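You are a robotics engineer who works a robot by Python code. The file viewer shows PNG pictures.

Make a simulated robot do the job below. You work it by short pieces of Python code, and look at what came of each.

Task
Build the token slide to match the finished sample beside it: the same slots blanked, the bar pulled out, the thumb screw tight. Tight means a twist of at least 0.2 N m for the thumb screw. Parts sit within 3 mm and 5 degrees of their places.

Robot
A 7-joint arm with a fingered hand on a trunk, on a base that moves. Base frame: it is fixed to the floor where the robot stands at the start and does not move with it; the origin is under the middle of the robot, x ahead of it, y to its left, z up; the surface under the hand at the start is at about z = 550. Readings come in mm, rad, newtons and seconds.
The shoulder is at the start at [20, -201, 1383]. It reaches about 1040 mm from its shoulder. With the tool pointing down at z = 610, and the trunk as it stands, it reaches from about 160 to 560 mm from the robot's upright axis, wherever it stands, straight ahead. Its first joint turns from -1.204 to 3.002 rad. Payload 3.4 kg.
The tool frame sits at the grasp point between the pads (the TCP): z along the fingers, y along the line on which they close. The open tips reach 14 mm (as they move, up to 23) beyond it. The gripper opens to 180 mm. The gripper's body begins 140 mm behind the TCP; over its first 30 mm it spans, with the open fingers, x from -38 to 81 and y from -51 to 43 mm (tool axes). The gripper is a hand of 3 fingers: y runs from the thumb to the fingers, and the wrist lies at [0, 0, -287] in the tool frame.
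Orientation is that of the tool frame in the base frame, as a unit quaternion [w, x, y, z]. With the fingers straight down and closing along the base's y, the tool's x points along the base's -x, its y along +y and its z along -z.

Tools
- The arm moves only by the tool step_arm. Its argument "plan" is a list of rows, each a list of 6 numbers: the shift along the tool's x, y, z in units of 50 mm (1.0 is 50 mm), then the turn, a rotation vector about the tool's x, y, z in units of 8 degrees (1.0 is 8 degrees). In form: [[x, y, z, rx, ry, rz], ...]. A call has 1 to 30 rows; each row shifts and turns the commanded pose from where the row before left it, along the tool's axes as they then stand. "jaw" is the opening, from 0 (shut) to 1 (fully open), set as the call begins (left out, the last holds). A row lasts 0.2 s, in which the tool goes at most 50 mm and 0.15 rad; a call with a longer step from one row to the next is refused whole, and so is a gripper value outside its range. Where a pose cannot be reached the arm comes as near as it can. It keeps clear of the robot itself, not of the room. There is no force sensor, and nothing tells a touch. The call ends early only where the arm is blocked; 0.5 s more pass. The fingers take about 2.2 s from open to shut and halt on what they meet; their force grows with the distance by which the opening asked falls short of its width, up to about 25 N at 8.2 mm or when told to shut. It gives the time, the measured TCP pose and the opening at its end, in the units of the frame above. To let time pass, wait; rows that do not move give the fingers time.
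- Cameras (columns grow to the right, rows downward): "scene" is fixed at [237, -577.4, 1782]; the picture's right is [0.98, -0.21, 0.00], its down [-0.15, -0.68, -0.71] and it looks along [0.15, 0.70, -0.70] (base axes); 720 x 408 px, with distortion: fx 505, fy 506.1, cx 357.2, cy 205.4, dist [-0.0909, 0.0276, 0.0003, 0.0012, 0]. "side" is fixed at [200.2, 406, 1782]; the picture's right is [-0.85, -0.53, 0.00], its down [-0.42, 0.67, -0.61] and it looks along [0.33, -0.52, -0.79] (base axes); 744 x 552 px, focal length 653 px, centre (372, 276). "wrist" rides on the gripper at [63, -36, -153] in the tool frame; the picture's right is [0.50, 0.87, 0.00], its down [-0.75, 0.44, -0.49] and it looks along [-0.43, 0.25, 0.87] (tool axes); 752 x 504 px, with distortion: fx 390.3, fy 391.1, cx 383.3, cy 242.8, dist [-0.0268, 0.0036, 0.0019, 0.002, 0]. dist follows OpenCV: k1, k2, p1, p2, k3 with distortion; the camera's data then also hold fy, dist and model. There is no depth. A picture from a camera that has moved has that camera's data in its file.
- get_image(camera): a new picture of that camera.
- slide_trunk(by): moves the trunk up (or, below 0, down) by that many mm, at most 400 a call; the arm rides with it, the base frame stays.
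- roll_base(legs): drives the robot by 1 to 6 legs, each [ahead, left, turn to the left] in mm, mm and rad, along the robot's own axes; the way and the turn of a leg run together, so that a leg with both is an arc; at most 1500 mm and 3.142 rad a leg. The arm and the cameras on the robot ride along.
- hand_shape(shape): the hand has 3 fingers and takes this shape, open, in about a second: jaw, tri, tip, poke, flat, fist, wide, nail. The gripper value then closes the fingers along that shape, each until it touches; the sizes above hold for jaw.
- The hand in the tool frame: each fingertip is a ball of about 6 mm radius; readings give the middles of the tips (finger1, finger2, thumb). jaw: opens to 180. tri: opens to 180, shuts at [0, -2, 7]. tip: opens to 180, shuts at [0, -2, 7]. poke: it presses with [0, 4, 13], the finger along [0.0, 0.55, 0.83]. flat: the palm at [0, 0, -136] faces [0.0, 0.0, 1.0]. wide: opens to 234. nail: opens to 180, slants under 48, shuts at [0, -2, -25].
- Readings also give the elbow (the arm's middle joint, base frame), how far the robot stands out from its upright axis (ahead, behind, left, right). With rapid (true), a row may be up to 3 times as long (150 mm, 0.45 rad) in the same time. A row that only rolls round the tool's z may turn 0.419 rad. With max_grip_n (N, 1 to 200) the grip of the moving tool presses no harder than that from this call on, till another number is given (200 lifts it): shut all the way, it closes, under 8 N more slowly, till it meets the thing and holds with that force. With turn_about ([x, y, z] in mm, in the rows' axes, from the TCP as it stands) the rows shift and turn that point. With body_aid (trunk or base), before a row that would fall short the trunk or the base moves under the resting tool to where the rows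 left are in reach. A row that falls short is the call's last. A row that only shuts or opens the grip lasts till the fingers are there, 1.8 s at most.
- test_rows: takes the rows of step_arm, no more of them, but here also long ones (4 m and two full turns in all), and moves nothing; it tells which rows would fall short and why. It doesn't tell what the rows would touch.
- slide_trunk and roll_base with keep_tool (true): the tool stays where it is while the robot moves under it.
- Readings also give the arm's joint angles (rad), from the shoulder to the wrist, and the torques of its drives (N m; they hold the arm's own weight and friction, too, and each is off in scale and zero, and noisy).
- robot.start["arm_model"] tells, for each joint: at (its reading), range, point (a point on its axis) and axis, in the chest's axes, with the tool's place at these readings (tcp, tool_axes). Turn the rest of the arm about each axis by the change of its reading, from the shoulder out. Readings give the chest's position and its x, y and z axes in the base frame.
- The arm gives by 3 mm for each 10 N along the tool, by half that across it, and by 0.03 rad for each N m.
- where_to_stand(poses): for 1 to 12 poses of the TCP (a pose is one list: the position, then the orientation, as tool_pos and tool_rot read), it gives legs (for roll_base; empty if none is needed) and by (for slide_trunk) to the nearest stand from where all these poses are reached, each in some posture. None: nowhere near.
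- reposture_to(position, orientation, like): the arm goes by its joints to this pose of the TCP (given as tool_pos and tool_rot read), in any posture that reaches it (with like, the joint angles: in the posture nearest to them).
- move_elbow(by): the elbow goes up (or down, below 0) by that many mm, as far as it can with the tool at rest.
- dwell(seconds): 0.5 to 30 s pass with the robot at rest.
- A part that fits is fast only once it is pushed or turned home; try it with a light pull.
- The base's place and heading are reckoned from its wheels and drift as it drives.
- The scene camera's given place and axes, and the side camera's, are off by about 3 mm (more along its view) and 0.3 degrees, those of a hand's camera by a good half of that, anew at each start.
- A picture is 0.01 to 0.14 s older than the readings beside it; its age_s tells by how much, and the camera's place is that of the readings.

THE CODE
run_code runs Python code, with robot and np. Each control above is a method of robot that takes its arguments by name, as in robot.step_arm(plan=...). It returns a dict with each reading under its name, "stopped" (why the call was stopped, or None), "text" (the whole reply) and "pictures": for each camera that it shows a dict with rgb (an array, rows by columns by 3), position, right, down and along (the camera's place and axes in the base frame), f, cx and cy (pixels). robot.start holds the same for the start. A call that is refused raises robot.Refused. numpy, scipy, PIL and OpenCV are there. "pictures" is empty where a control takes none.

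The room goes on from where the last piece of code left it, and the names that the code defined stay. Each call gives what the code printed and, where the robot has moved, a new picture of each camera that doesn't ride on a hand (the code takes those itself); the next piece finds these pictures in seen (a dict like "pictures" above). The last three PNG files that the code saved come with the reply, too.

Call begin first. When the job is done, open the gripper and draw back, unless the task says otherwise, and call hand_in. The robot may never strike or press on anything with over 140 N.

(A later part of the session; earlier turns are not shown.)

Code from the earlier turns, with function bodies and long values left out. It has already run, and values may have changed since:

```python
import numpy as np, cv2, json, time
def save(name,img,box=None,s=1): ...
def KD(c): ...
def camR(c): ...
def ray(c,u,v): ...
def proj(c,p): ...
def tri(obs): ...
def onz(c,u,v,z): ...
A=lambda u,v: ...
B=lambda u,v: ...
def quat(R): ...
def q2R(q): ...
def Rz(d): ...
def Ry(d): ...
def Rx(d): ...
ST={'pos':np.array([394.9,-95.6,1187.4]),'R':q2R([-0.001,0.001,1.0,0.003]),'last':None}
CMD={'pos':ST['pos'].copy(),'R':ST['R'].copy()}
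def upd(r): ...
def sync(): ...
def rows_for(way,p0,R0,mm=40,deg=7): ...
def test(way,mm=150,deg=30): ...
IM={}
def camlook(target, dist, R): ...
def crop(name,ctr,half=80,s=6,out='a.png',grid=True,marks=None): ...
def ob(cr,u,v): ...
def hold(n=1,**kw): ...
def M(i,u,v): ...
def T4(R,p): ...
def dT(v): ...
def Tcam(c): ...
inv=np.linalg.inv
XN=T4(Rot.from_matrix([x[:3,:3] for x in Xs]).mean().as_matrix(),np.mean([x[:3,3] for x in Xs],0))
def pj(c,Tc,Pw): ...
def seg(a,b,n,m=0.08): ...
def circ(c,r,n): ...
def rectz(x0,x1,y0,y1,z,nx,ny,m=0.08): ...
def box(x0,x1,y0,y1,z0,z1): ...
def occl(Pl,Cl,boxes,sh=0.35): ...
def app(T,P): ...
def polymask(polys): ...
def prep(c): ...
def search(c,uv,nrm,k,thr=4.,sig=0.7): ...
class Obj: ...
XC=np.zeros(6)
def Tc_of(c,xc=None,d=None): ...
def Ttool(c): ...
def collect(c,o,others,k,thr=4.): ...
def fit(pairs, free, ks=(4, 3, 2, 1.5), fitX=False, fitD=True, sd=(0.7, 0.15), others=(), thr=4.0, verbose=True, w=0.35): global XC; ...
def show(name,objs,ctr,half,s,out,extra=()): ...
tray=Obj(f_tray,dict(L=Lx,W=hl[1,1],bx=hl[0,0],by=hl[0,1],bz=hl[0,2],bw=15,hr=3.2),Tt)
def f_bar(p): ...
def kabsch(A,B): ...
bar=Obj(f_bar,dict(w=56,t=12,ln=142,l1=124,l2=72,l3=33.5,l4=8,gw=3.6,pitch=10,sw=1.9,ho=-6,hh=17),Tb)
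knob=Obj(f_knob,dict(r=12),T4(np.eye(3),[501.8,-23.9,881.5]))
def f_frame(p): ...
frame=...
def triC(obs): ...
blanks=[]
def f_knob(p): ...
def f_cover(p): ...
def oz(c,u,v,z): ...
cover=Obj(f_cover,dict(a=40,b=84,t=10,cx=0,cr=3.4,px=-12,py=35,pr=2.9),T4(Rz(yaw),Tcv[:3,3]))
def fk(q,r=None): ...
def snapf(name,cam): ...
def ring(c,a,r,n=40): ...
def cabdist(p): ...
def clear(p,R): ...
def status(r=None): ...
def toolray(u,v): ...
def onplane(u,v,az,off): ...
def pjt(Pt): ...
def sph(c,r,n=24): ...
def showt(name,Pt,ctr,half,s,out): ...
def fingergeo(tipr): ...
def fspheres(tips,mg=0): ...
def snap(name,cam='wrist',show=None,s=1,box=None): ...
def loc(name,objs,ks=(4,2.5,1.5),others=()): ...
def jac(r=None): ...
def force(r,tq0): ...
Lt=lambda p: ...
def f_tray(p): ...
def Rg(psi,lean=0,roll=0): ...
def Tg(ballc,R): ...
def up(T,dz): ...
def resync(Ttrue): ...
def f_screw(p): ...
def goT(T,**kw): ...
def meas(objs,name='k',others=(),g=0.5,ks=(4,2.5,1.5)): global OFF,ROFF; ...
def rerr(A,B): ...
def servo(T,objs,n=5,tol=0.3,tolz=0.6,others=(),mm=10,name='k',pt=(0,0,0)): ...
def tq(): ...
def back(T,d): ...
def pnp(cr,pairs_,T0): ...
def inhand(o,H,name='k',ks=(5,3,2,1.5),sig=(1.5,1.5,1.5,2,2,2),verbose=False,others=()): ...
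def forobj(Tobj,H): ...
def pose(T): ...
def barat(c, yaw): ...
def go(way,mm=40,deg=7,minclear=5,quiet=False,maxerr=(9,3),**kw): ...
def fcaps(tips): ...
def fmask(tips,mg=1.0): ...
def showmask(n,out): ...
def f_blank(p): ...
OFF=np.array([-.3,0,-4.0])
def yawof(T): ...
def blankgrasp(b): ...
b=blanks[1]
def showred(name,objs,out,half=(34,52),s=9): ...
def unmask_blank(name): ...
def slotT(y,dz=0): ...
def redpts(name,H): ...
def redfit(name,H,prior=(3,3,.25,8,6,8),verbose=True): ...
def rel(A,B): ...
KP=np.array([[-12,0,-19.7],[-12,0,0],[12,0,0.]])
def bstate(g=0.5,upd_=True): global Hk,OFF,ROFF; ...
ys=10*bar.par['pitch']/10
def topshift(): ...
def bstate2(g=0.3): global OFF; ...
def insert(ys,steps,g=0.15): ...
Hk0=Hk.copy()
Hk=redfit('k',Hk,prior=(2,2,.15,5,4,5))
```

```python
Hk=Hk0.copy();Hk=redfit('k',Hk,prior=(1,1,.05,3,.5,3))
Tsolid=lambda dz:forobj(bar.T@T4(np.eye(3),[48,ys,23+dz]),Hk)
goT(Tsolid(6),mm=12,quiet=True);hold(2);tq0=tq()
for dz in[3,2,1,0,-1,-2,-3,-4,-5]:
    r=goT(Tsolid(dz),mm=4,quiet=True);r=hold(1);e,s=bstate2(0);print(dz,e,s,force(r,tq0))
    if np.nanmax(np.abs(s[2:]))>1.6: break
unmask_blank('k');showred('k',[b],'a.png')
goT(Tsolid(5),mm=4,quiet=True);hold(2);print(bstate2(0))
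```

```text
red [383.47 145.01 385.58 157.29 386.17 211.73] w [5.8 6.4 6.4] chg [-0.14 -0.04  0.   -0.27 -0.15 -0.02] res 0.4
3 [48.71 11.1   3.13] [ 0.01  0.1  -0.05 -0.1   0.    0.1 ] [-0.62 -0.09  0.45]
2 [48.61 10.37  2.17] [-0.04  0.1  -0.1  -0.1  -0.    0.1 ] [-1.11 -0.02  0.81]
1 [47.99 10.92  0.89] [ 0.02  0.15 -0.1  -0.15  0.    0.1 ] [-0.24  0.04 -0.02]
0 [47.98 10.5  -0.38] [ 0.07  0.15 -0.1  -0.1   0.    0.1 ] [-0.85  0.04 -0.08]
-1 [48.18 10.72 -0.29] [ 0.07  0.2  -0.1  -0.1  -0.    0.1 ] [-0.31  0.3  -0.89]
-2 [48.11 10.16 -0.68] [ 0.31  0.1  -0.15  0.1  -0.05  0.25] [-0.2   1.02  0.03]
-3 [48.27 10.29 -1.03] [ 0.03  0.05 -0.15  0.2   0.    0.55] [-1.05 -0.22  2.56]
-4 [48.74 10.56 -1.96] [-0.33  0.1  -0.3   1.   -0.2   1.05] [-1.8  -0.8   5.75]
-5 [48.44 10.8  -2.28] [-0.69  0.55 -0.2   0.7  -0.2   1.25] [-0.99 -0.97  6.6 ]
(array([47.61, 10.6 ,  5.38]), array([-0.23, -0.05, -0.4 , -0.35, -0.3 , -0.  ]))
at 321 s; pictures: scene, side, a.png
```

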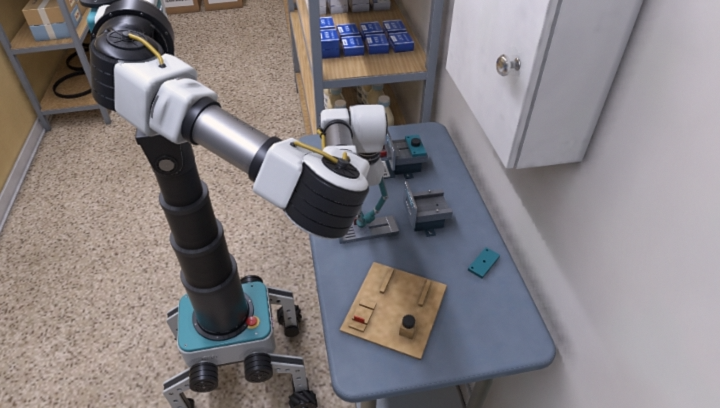

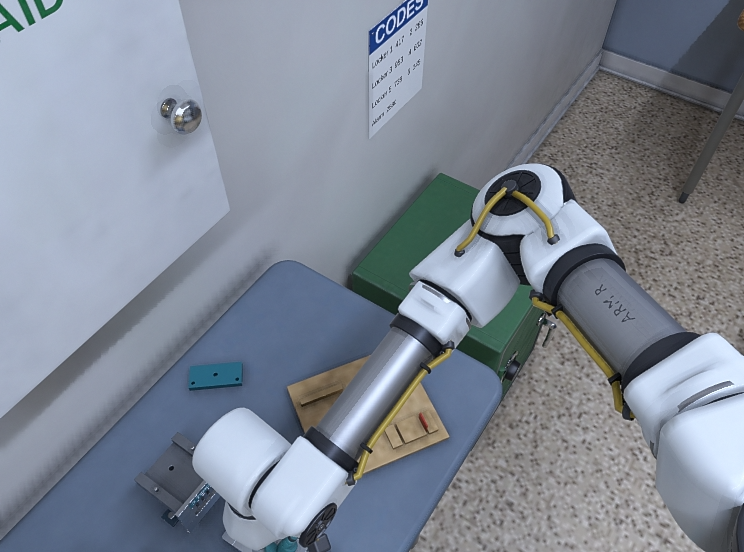

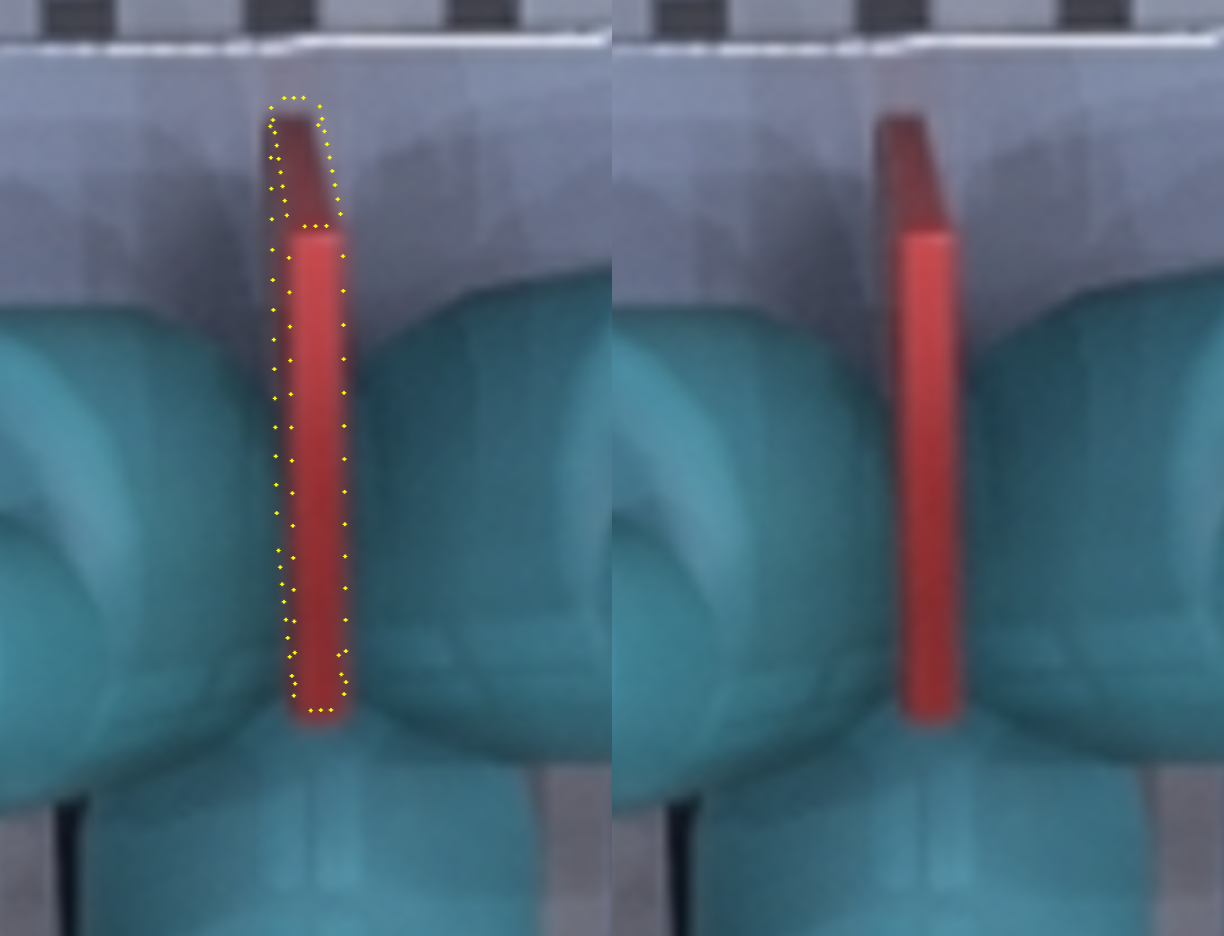

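```python
XS=21.3
def slotT(y,dz=0,x=None): return bar.T@T4(np.eye(3),[XS if x is None else x,y,23+dz])
def align(ys,dz=1.8,n=8):
    for i in range(n):
        goT(forobj(slotT(ys,dz),Hk),mm=10,quiet=True);hold(3);e=bstate(.5 if i else .7,upd_=(i==0))
        if abs(e[:,1]-ys).max()<0.25 and abs(e[:,0].mean()-XS)<0.45: return True
goT(forobj(slotT(ys,5),Hk),mm=12,quiet=True)
align(ys)
insert(ys,[0,-2,-4],g=0.1)
unmask_blank('k');showred('k',[b],'a.png')
```

```text
bottom near [ 8.67 10.04  1.66] far [32.67 10.07  1.66] rpy [-0.04  0.    0.07] chg [-0.09 -0.15  0.01  0.1  -0.11  0.06] 79 0.17
   bottom near [ 9.88 10.05  1.67] far [33.88 10.09  1.71] rpy [ 0.01 -0.09  0.09] chg [-0.01 -0.    0.01  0.1  -0.08 -0.01] 81 0.17
   bottom near [ 9.85 10.05  1.64] far [33.85 10.08  1.7 ] rpy [ 0.01 -0.13  0.07] chg [-0.02 -0.    0.01  0.09 -0.12 -0.01] 81 0.17
   bottom near [ 9.88 10.04  1.64] far [33.88 10.09  1.73] rpy [ 0.   -0.23  0.12] chg [-0.01  0.01  0.01  0.09 -0.22  0.03] 81 0.17
   bottom near [ 9.09 10.3   2.31] far [33.09 10.33  2.45] rpy [-0.13 -0.35  0.07] chg [-0.03 -0.    0.01 -0.2  -0.21 -0.02] 81 0.23
   bottom near [ 9.04 10.36  2.32] far [33.04 10.4   2.39] rpy [ 0.02 -0.18  0.08] chg [ 0.01 -0.    0.01 -0.05 -0.04 -0.01] 81 0.23
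   bottom near [ 9.11 10.58  1.6 ] far [33.1  10.61  1.64] rpy [-0.19 -0.08  0.08] chg [-0.01 -0.    0.01 -0.12 -0.03 -0.01] 83 0.23
   bottom near [9.13 9.91 1.51] far [33.13  9.93  1.51] rpy [-0.02 -0.01  0.03] chg [-0.01 -0.    0.01  0.03 -0.03 -0.01] 80 0.22
0 bottom [21.45 10.05  0.22] shift px [ 0.   -0.15 -0.    0.15] F [-0.28 -1.11  1.49]
-2 bottom [22.59  9.93 -1.98] shift px [0.   0.15 0.   0.25] F [-0.4  -0.65  1.02]
-4 bottom [21.59 10.49 -3.94] shift px [0.   0.6  0.   0.35] F [-0.33 -0.54  0.35]
at 334 s; pictures: scene, side, a.png
```

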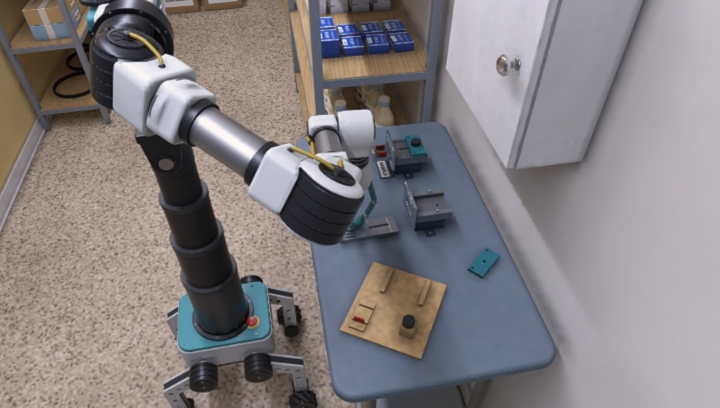

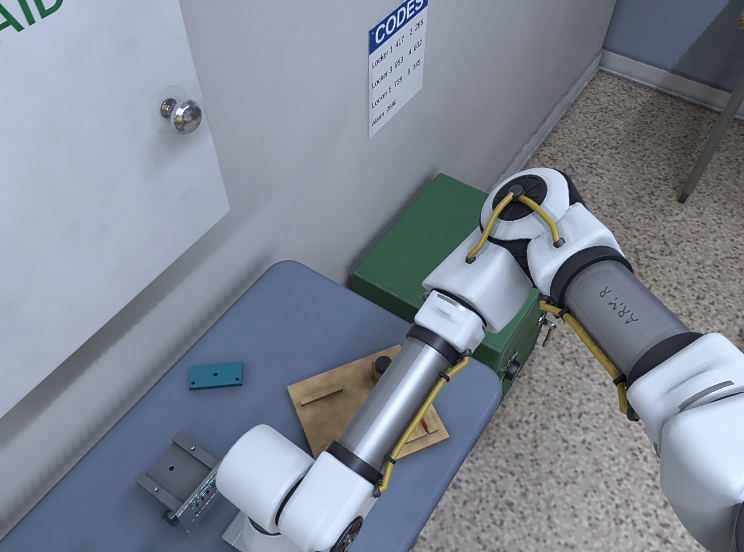

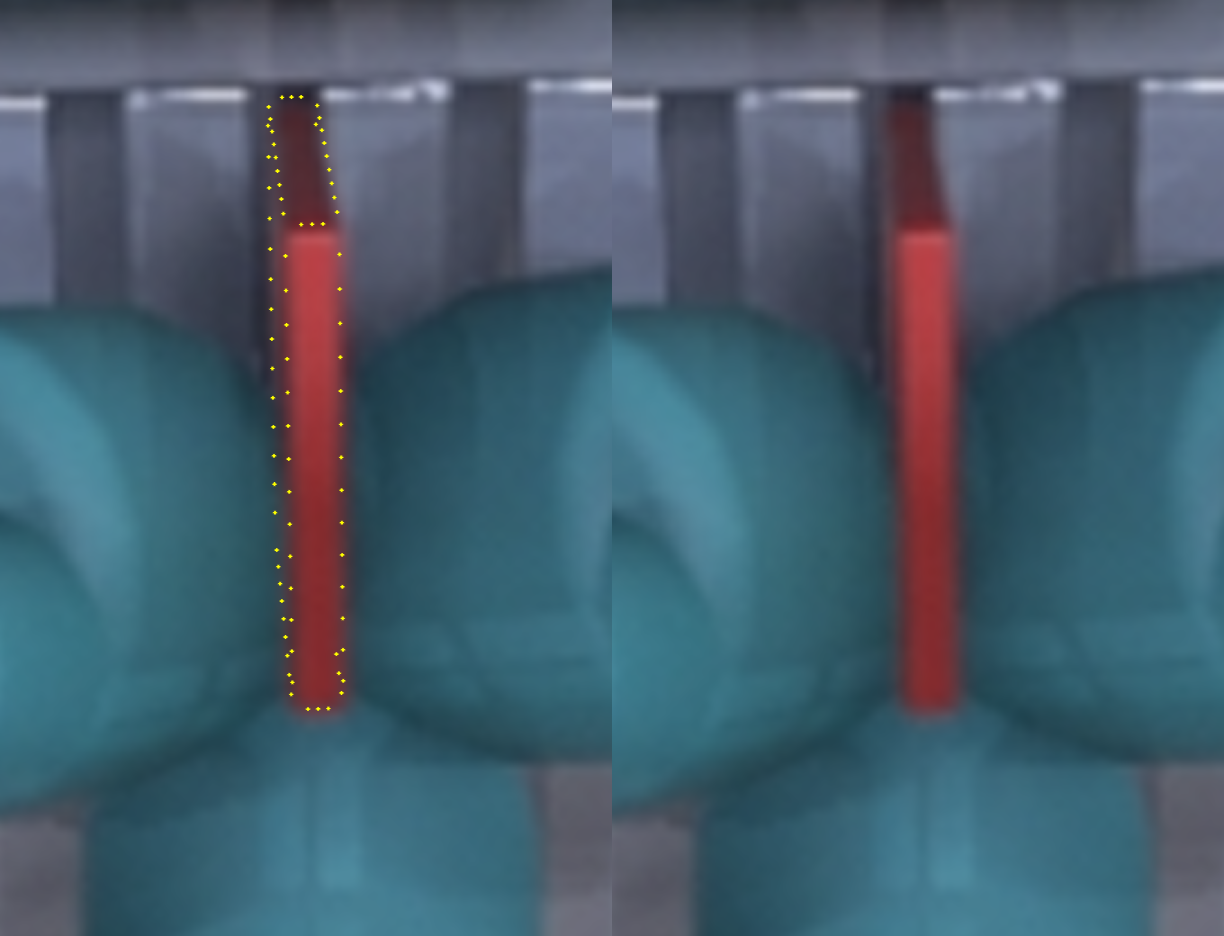

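```python
XS=20.9
insert(ys,[-5.5,-7,-8.3,-9.3,-10.3,-11.2],g=0.1)
unmask_blank('k');showred('k',[b],'a.png')
```

```text
-5.5 bottom [21.53  9.69 -5.09] shift px [ 0.    0.35 -0.    0.25] F [0.3  0.72 0.02]
-7 bottom [20.46  9.79 -7.63] shift px [ 0.    0.4  -0.    0.15] F [ 0.03 -0.34  0.38]
-8.3 bottom [21.74 10.   -8.38] shift px [-0.05  0.5  -0.    0.15] F [-0.22 -0.24  0.87]
-9.3 bottom [20.96  9.65 -8.92] shift px [ 0.1   0.15  0.4  -0.  ] F [ 0.43  1.18 -0.31]
-10.3 bottom [21.19  9.61 -9.05] shift px [0.05 0.15 0.3  0.05] F [-0.52 -0.72  2.94]
-11.2 bottom [21.11  9.63 -9.11] shift px [0.   0.15 0.35 0.05] F [ 0.74 -1.44  4.65]
halt
at 338 s; pictures: scene, side, a.png
```

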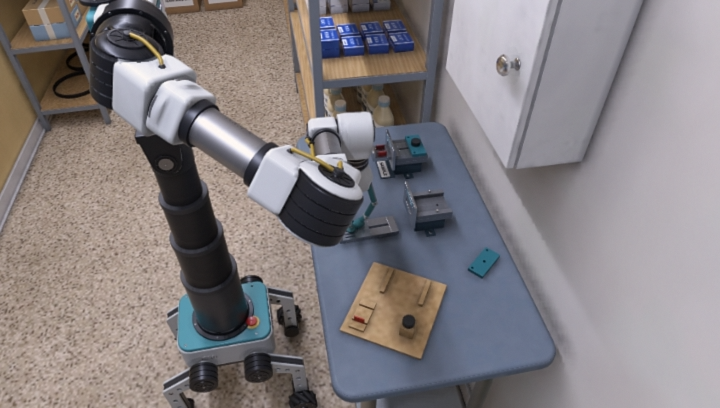

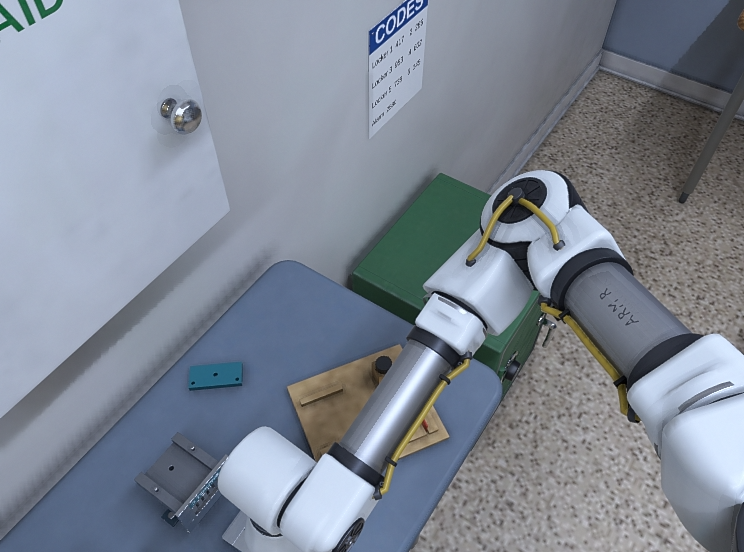

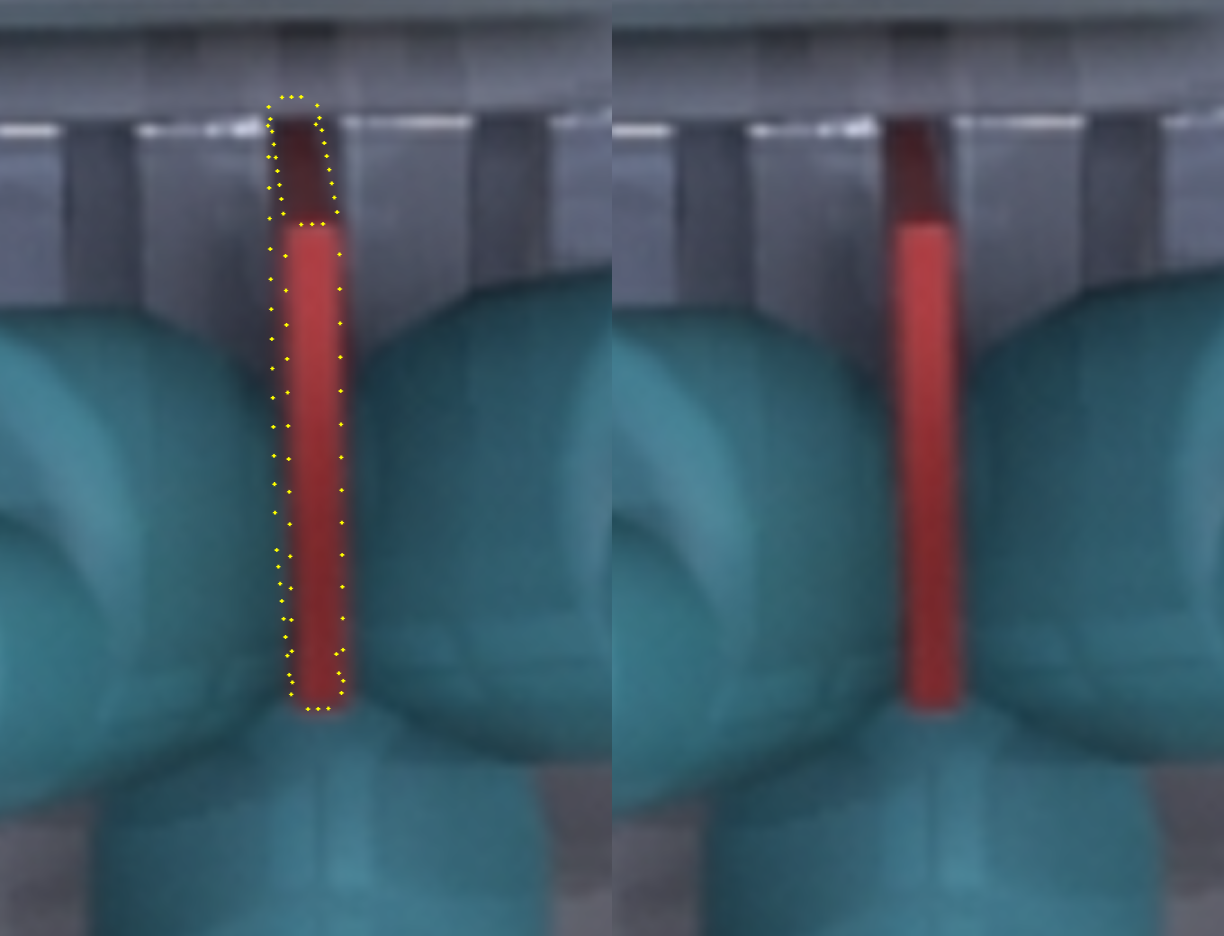

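```python
goT(forobj(slotT(ys,-9),Hk),quiet=True)
r=hold(3,jaw=0.1);print(r['gripper_width'],r['fingertips'])
go((CMD['pos']+[0,0,30],CMD['R']),mm=8,quiet=True);hold(2,jaw=0.3)
b.T=slotT(ys,-9.7,20.5)
T_=meas([bar],g=.3,others=[b]);print(ST['n'])
Hh=inv(T_)@b.T;q=pj(IM['k'],XN@dT(XC),app(Hh,KP));print(q.ravel())
show('k',[bar,b],app(bar.T,np.array([[20,0,5.]]))[0],(90,70),6,'a.png')
```

```text
18.4 [[14.9, 9.2, 7.7], [-12.9, 7.0, 7.5], [0.2, -15.4, 8.0]]
(98, np.float64(0.15))
[380.56 127.35 382.03 136.23 382.78 184.33]
at 343 s; pictures: scene, side, a.png
```

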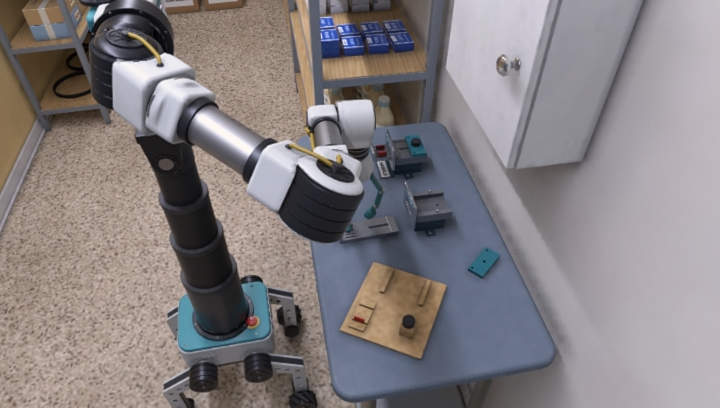

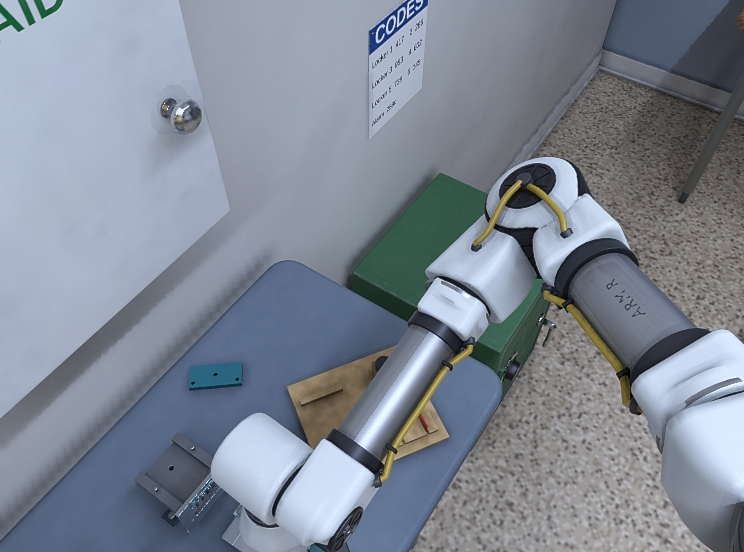

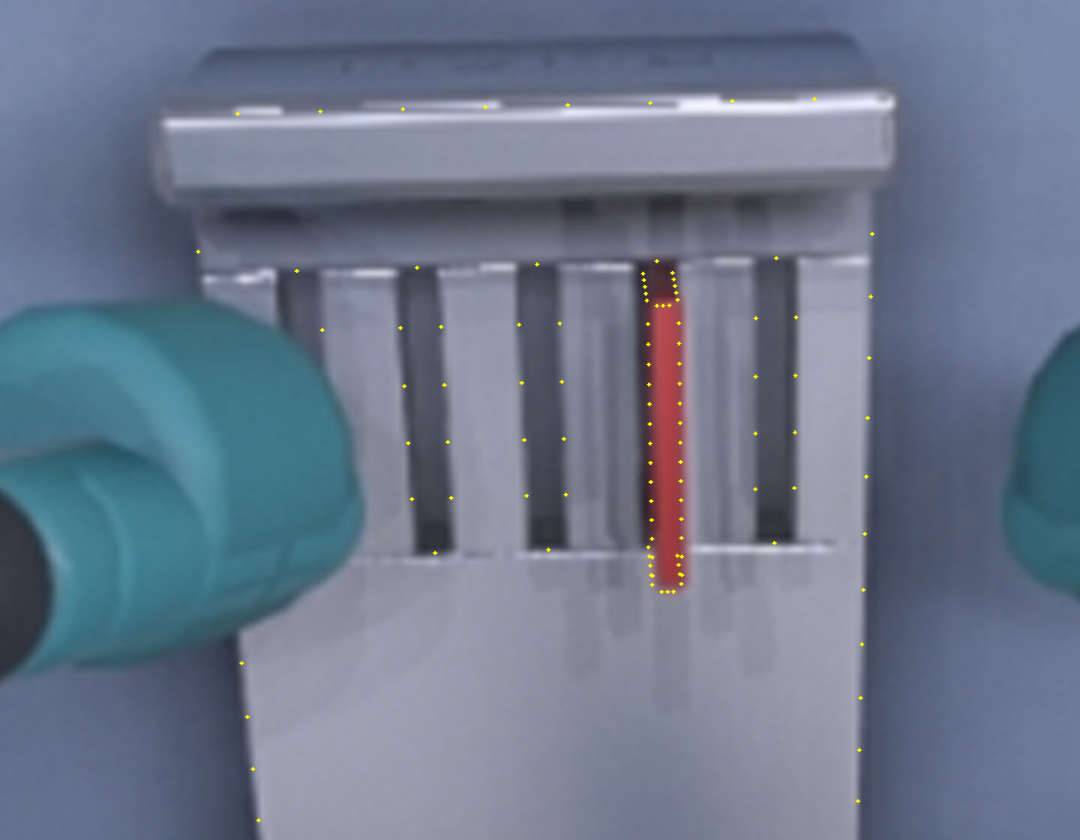

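```python
B4=rel(bar.T,b.T);b4=b
b=blanks[0];FT=[tray,knob];allo=[tray,knob,bar,frame,cover,b,b4]
Tbl=Tg(app(b.T,np.array([[9.6,0,-4.0]]))[0],Rg(yawof(b.T)))
go((CMD['pos']+[0,0,25],CMD['R']),quiet=True)
goT(up(Tbl,50),jaw=0.12,mm=30)
T_=servo(up(Tbl,16),FT+[b],others=allo,n=2,tol=.5)
Tb0=b.T.copy();fit([('k',b)],{b:([1,1,.1,1,.1,.3],{})},ks=(3,2,1.5),fitD=False,others=allo);print(rel(Tb0,b.T));b.T=Tb0
T_=servo(Tbl,FT+[b],others=allo,n=4,tol=.4,mm=6)
r=hold(3,jaw=0.06);print(r['gripper_width'],r['fingertips'])
T_=meas(FT+[b],others=allo,g=0);IM['pre']=IM['k'];print(T_[:3,3]-Tbl[:3,3])
show('pre',[b,tray],(385,190),(90,70),6,'a.png')
```

```text
t 346.6 pos [365.7 -22.8 918.1] err [-0.94 -1.97 -6.89] rerr [0.11 0.31 0.21] w 20.5 q [ 1.25  1.48 -1.8   2.25  1.18 -1.18  0.4 ] elb [  79. -195. 1360.] stop None
  servo [-0.09 -0.24 -1.27] [-0.2   0.14  0.25] (270, np.float64(0.18))
  servo [ 0.2  -0.01 -0.44] [ 0.34  0.1  -0.26] (276, np.float64(0.15))
n 96 med|r| 0.22
 pose [358.86 -16.18 867.97] rpy [  0.24  -0.33 -34.36] sig [0.2  0.06 0.1  0.23 0.1  0.2 ]
[ 0.32  0.01 -0.01 -0.12 -0.01  0.01]
  servo [ 0.06  0.54 -0.15] [-0.15 -0.13 -0.22] (276, np.float64(0.17))
  servo [ 0.07 -0.39 -0.43] [-0.12 -0.08  0.3 ] (274, np.float64(0.17))
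10.4 [[10.3, 5.9, 6.3], [-9.7, 6.5, 7.0], [-0.3, -10.3, 8.1]]
[ 0.07 -0.35 -0.45]
at 354 s; pictures: scene, side, a.png
```

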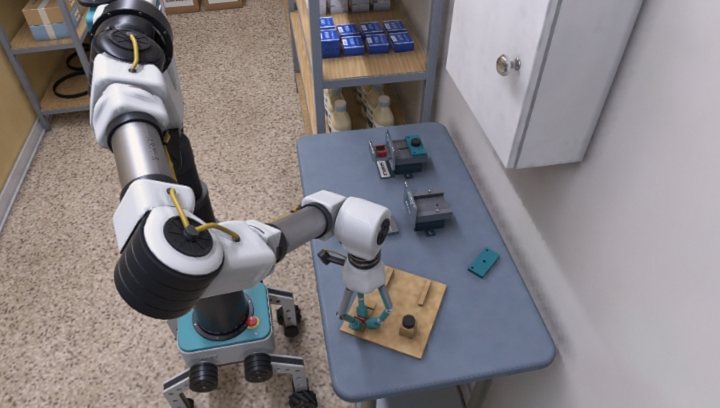

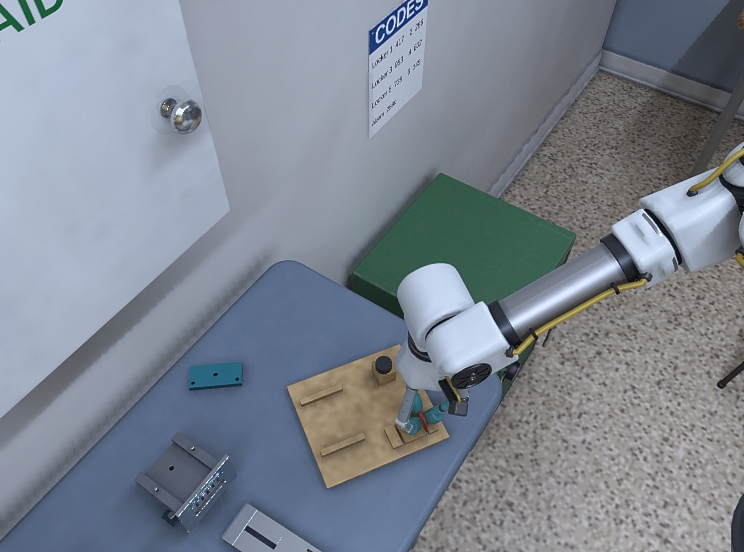

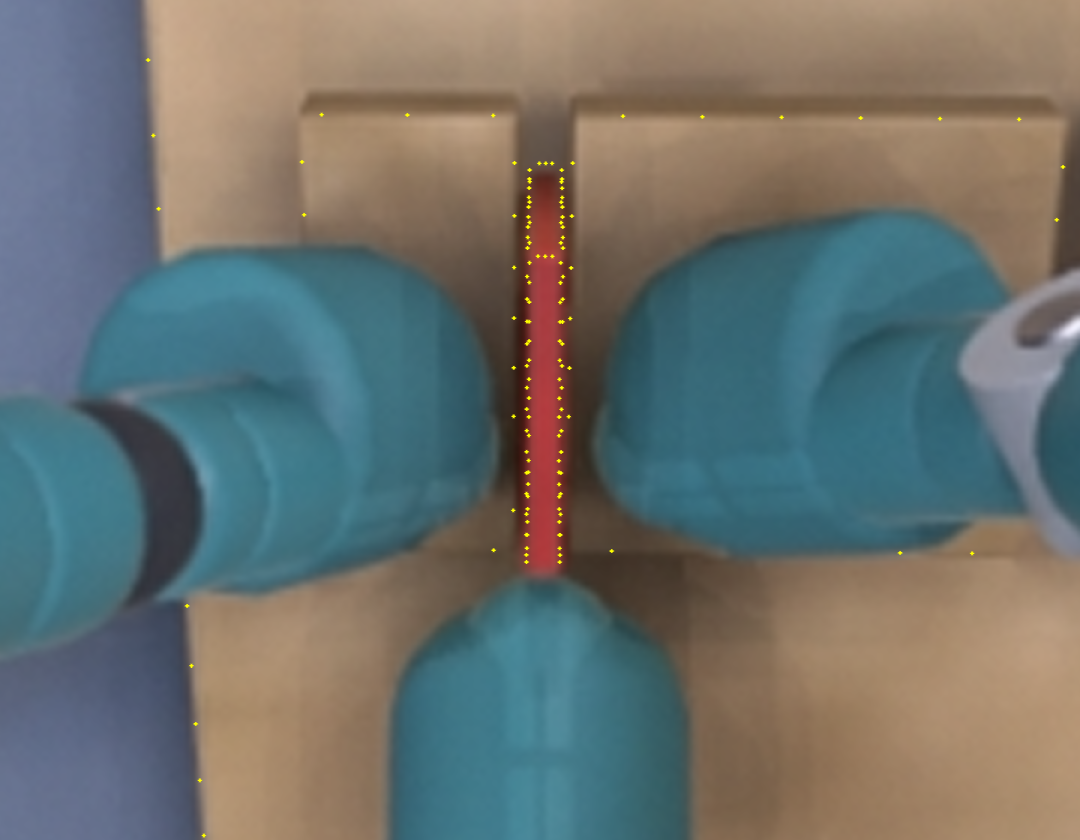

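```python
Hp=inv(T_)@b.T;Hk_old=Hk.copy()
r=hold(5,jaw=0.0,max_grip_n=6);r=hold(5);print(r['t'],r['gripper_width'],r['fingertips'])
goT(up(Tbl,10),mm=3,quiet=True);goT(up(Tbl,60),mm=12,quiet=True);hold(3);print(ST['last']['fingertips'])
snap('k');Hk=Hp@dT([-2.2,0,0,-1,-1,0])
Hk=redfit('k',Hk,prior=(3,3,.1,8,4,8));Hk=redfit('k',Hk,prior=(3,3,.1,8,4,8));print(rel(Hp,Hk),rel(Hk_old,Hk))
ys=-2*bar.par['pitch'];XS=21.3
Tsl=forobj(slotT(ys,25),Hk)
goT(up(Tsl,20),mm=30);goT(Tsl,mm=10,quiet=True);hold(3)
def loc(name,objs,ks=(4,2.5,1.5),others=()):
    rr=fit([(name,o) for o in objs],{},ks=ks,verbose=False,sd=(0.8,0.12),others=list(others)+([b4] if bar in objs else []));return Ttool(IM[name]),len(rr),np.median(np.abs(rr))
bstate(.8)
goT(forobj(slotT(ys,8),Hk),mm=8,quiet=True);hold(3);bstate(.6)
print(align(ys))
show('k',[bar],(385,200),(170,150),3,'b.png');unmask_blank('k');showred('k',[b],'a.png')
```

```text
356.2 1.0 [[6.2, 3.3, 7.6], [-4.5, 3.1, 7.0], [-0.1, -5.9, 7.0]]
[[5.7, 2.9, 6.5], [-6.0, 2.8, 6.7], [-0.1, -5.9, 7.0]]
  red [386.05 147.85 386.66 159.84 386.96 215.  ] w [4.9 5.8 6.2] chg [ 1.54  0.68  0.05  0.26 -0.65  0.73] res 3.2
  red [385.97 147.87 386.66 159.83 386.95 215.01] w [5.  5.8 6.2] chg [-0.01 -0.    0.04 -0.11 -0.04 -0.02] res 3.1
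[-0.67  0.68  0.1  -0.86 -1.68  0.74] [ 1.44  0.54 -0.4   1.88 -0.65 -0.36]
t 361.9 pos [401.3 224.7 922.3] err [-0.45 -1.93 -3.77] rerr [0.03 0.21 0.1 ] w 0.1 q [ 1.24  0.91 -1.75  2.27  1.16 -1.38  0.36] elb [ 262.  -98. 1296.] stop None
   bottom near [  9.18 -20.82  27.27] far [ 33.17 -20.66  26.68] rpy [0.23 1.4  0.37] chg [ 0.2  -0.06  0.01  0.16  1.33  0.41] 89 0.15
   bottom near [  9.28 -20.63   8.41] far [ 33.28 -20.78   8.32] rpy [ 0.11  0.22 -0.38] chg [ 0.05 -0.01  0.02  0.22  0.17 -0.25] 80 0.16
   bottom near [  8.76 -20.1    1.52] far [ 32.76 -20.35   1.58] rpy [ 0.19 -0.14 -0.6 ] chg [-0.09 -0.15  0.01  0.02  0.06 -0.72] 74 0.14
   bottom near [  9.29 -19.97   1.17] far [ 33.29 -19.81   1.16] rpy [0.17 0.01 0.39] chg [ 0.05 -0.06  0.01 -0.04  0.13  0.49] 75 0.16
   bottom near [  9.52 -19.8    2.21] far [ 33.52 -19.61   2.17] rpy [0.24 0.09 0.46] chg [ 0.08 -0.07  0.01 -0.05  0.17  0.54] 77 0.14
   bottom near [  9.41 -20.5    2.07] far [ 33.41 -20.35   1.95] rpy [0.23 0.3  0.35] chg [ 0.09 -0.05  0.01  0.4   0.25  0.44] 77 0.16
   bottom near [  9.76 -20.44   1.7 ] far [ 33.75 -20.42   2.  ] rpy [ 0.05 -0.7   0.05] chg [-0.12 -0.03  0.01  0.21 -0.79  0.14] 77 0.16
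   bottom near [  9.05 -19.93   1.53] far [ 33.05 -19.87   1.63] rpy [-0.07 -0.26  0.15] chg [ 0.04 -0.1   0.01  0.1  -0.28  0.28] 75 0.16
True
at 373 s; pictures: scene, side, b.png, a.png
```

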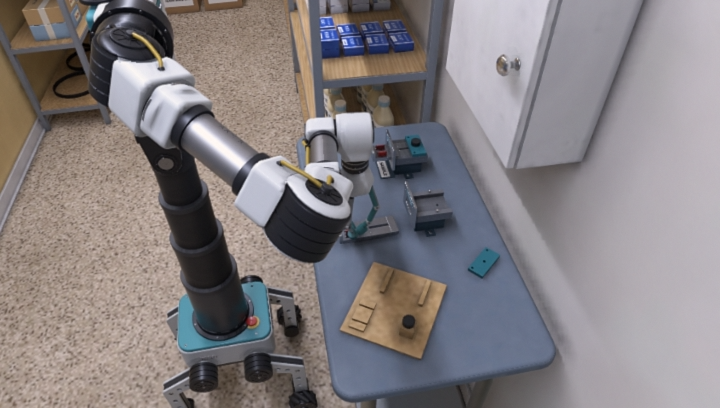

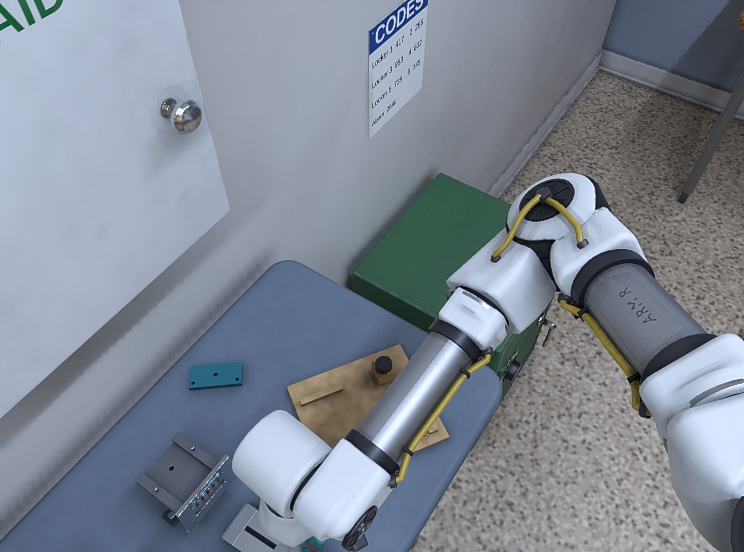

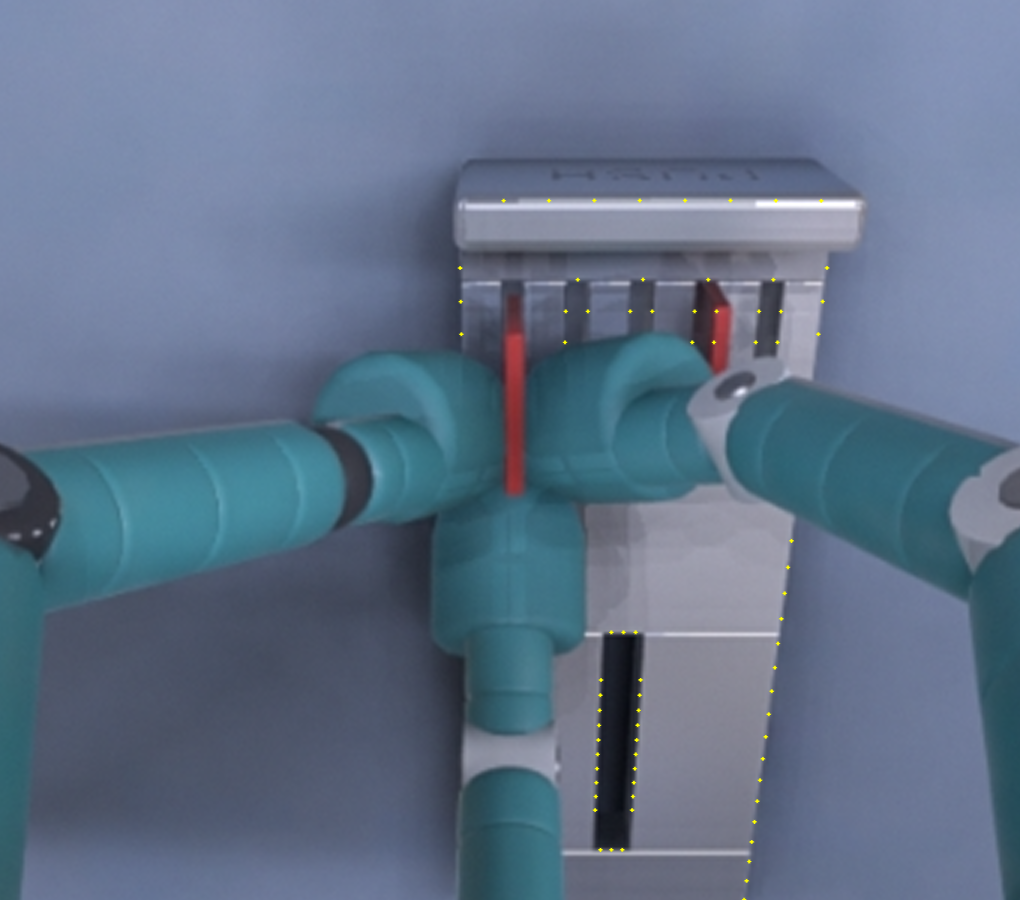

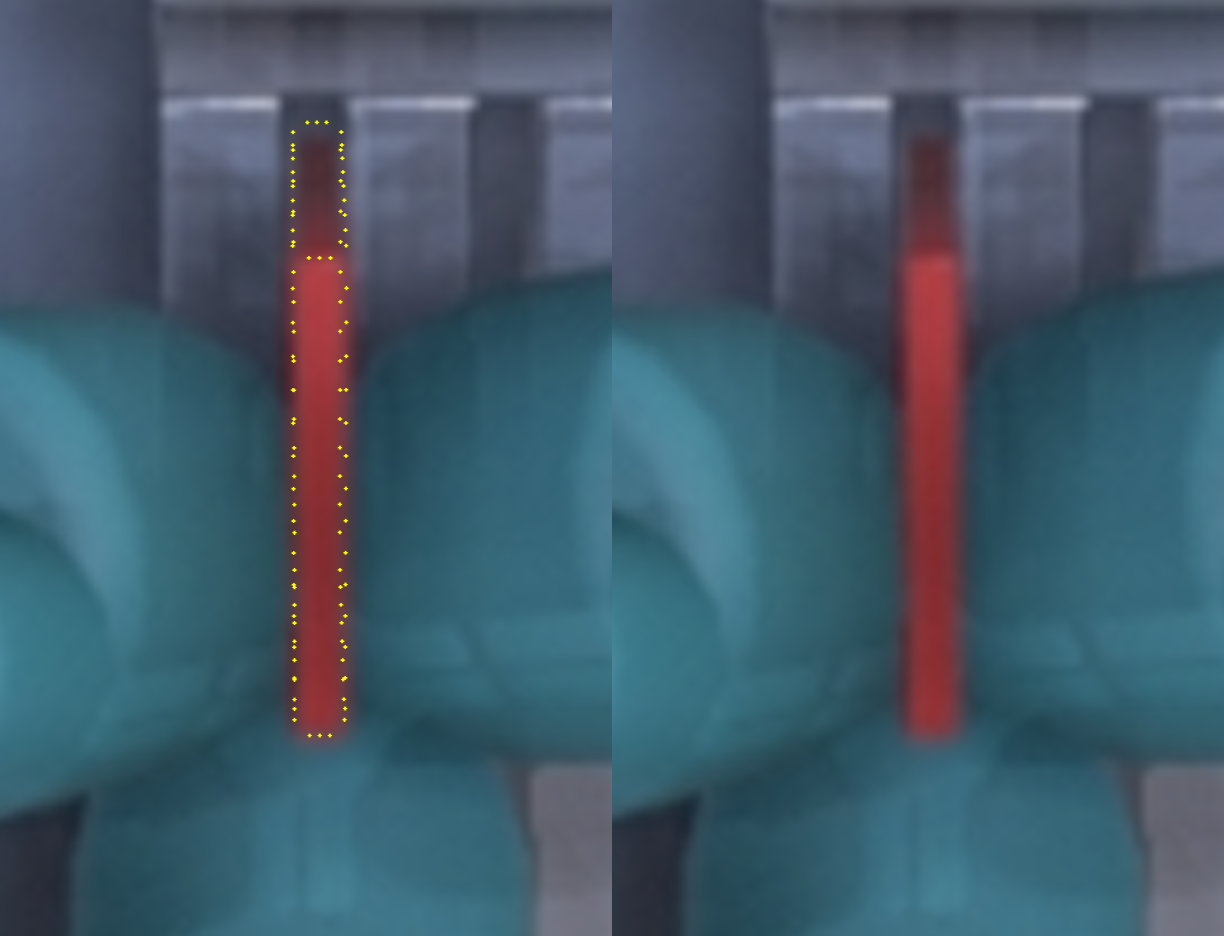

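```python
def insert(ys,steps,g=0.15):
    tq0=tq()
    for dz in steps:
        r=goT(forobj(slotT(ys,dz),Hk),mm=4,quiet=True);r=hold(1);e,s=bstate2(g);f=force(r,tq0)
        print(dz,'bottom',e,'shift px',s[2:],'F',f)
        if f[2]>3.5 or np.nanmax(np.abs(s[2:]))>2.2: print('halt');return False
    return True
if insert(ys,[0,-2,-4],g=0.1):
    XS=20.9;insert(ys,[-5.5,-7,-8.3,-9.3,-10.2],g=0.1)
show('k',[bar],(430,190),(120,90),4,'b.png');unmask_blank('k');showred('k',[b],'a.png')
```

```text
0 bottom [ 20.92 -19.78   0.91] shift px [-0.8   0.05 -0.5   0.6 ] F [ 0.69  0.41 -0.77]
-2 bottom [ 21.92 -19.68  -1.11] shift px [-0.95  0.35 -0.65  0.65] F [ 0.17  0.5  -0.14]
-4 bottom [ 21.91 -20.1   -1.9 ] shift px [-0.75  0.8  -0.7   1.35] F [1.19 0.76 1.75]
-5.5 bottom [ 22.24 -20.27  -2.79] shift px [-1.2   1.   -1.05  1.65] F [-0.07 -0.27  3.15]
-7 bottom [ 22.47 -20.06  -4.18] shift px [-1.6   1.4  -1.45  2.25] F [-0.99 -1.65  5.56]
halt
at 377 s; pictures: scene, side, b.png, a.png
```

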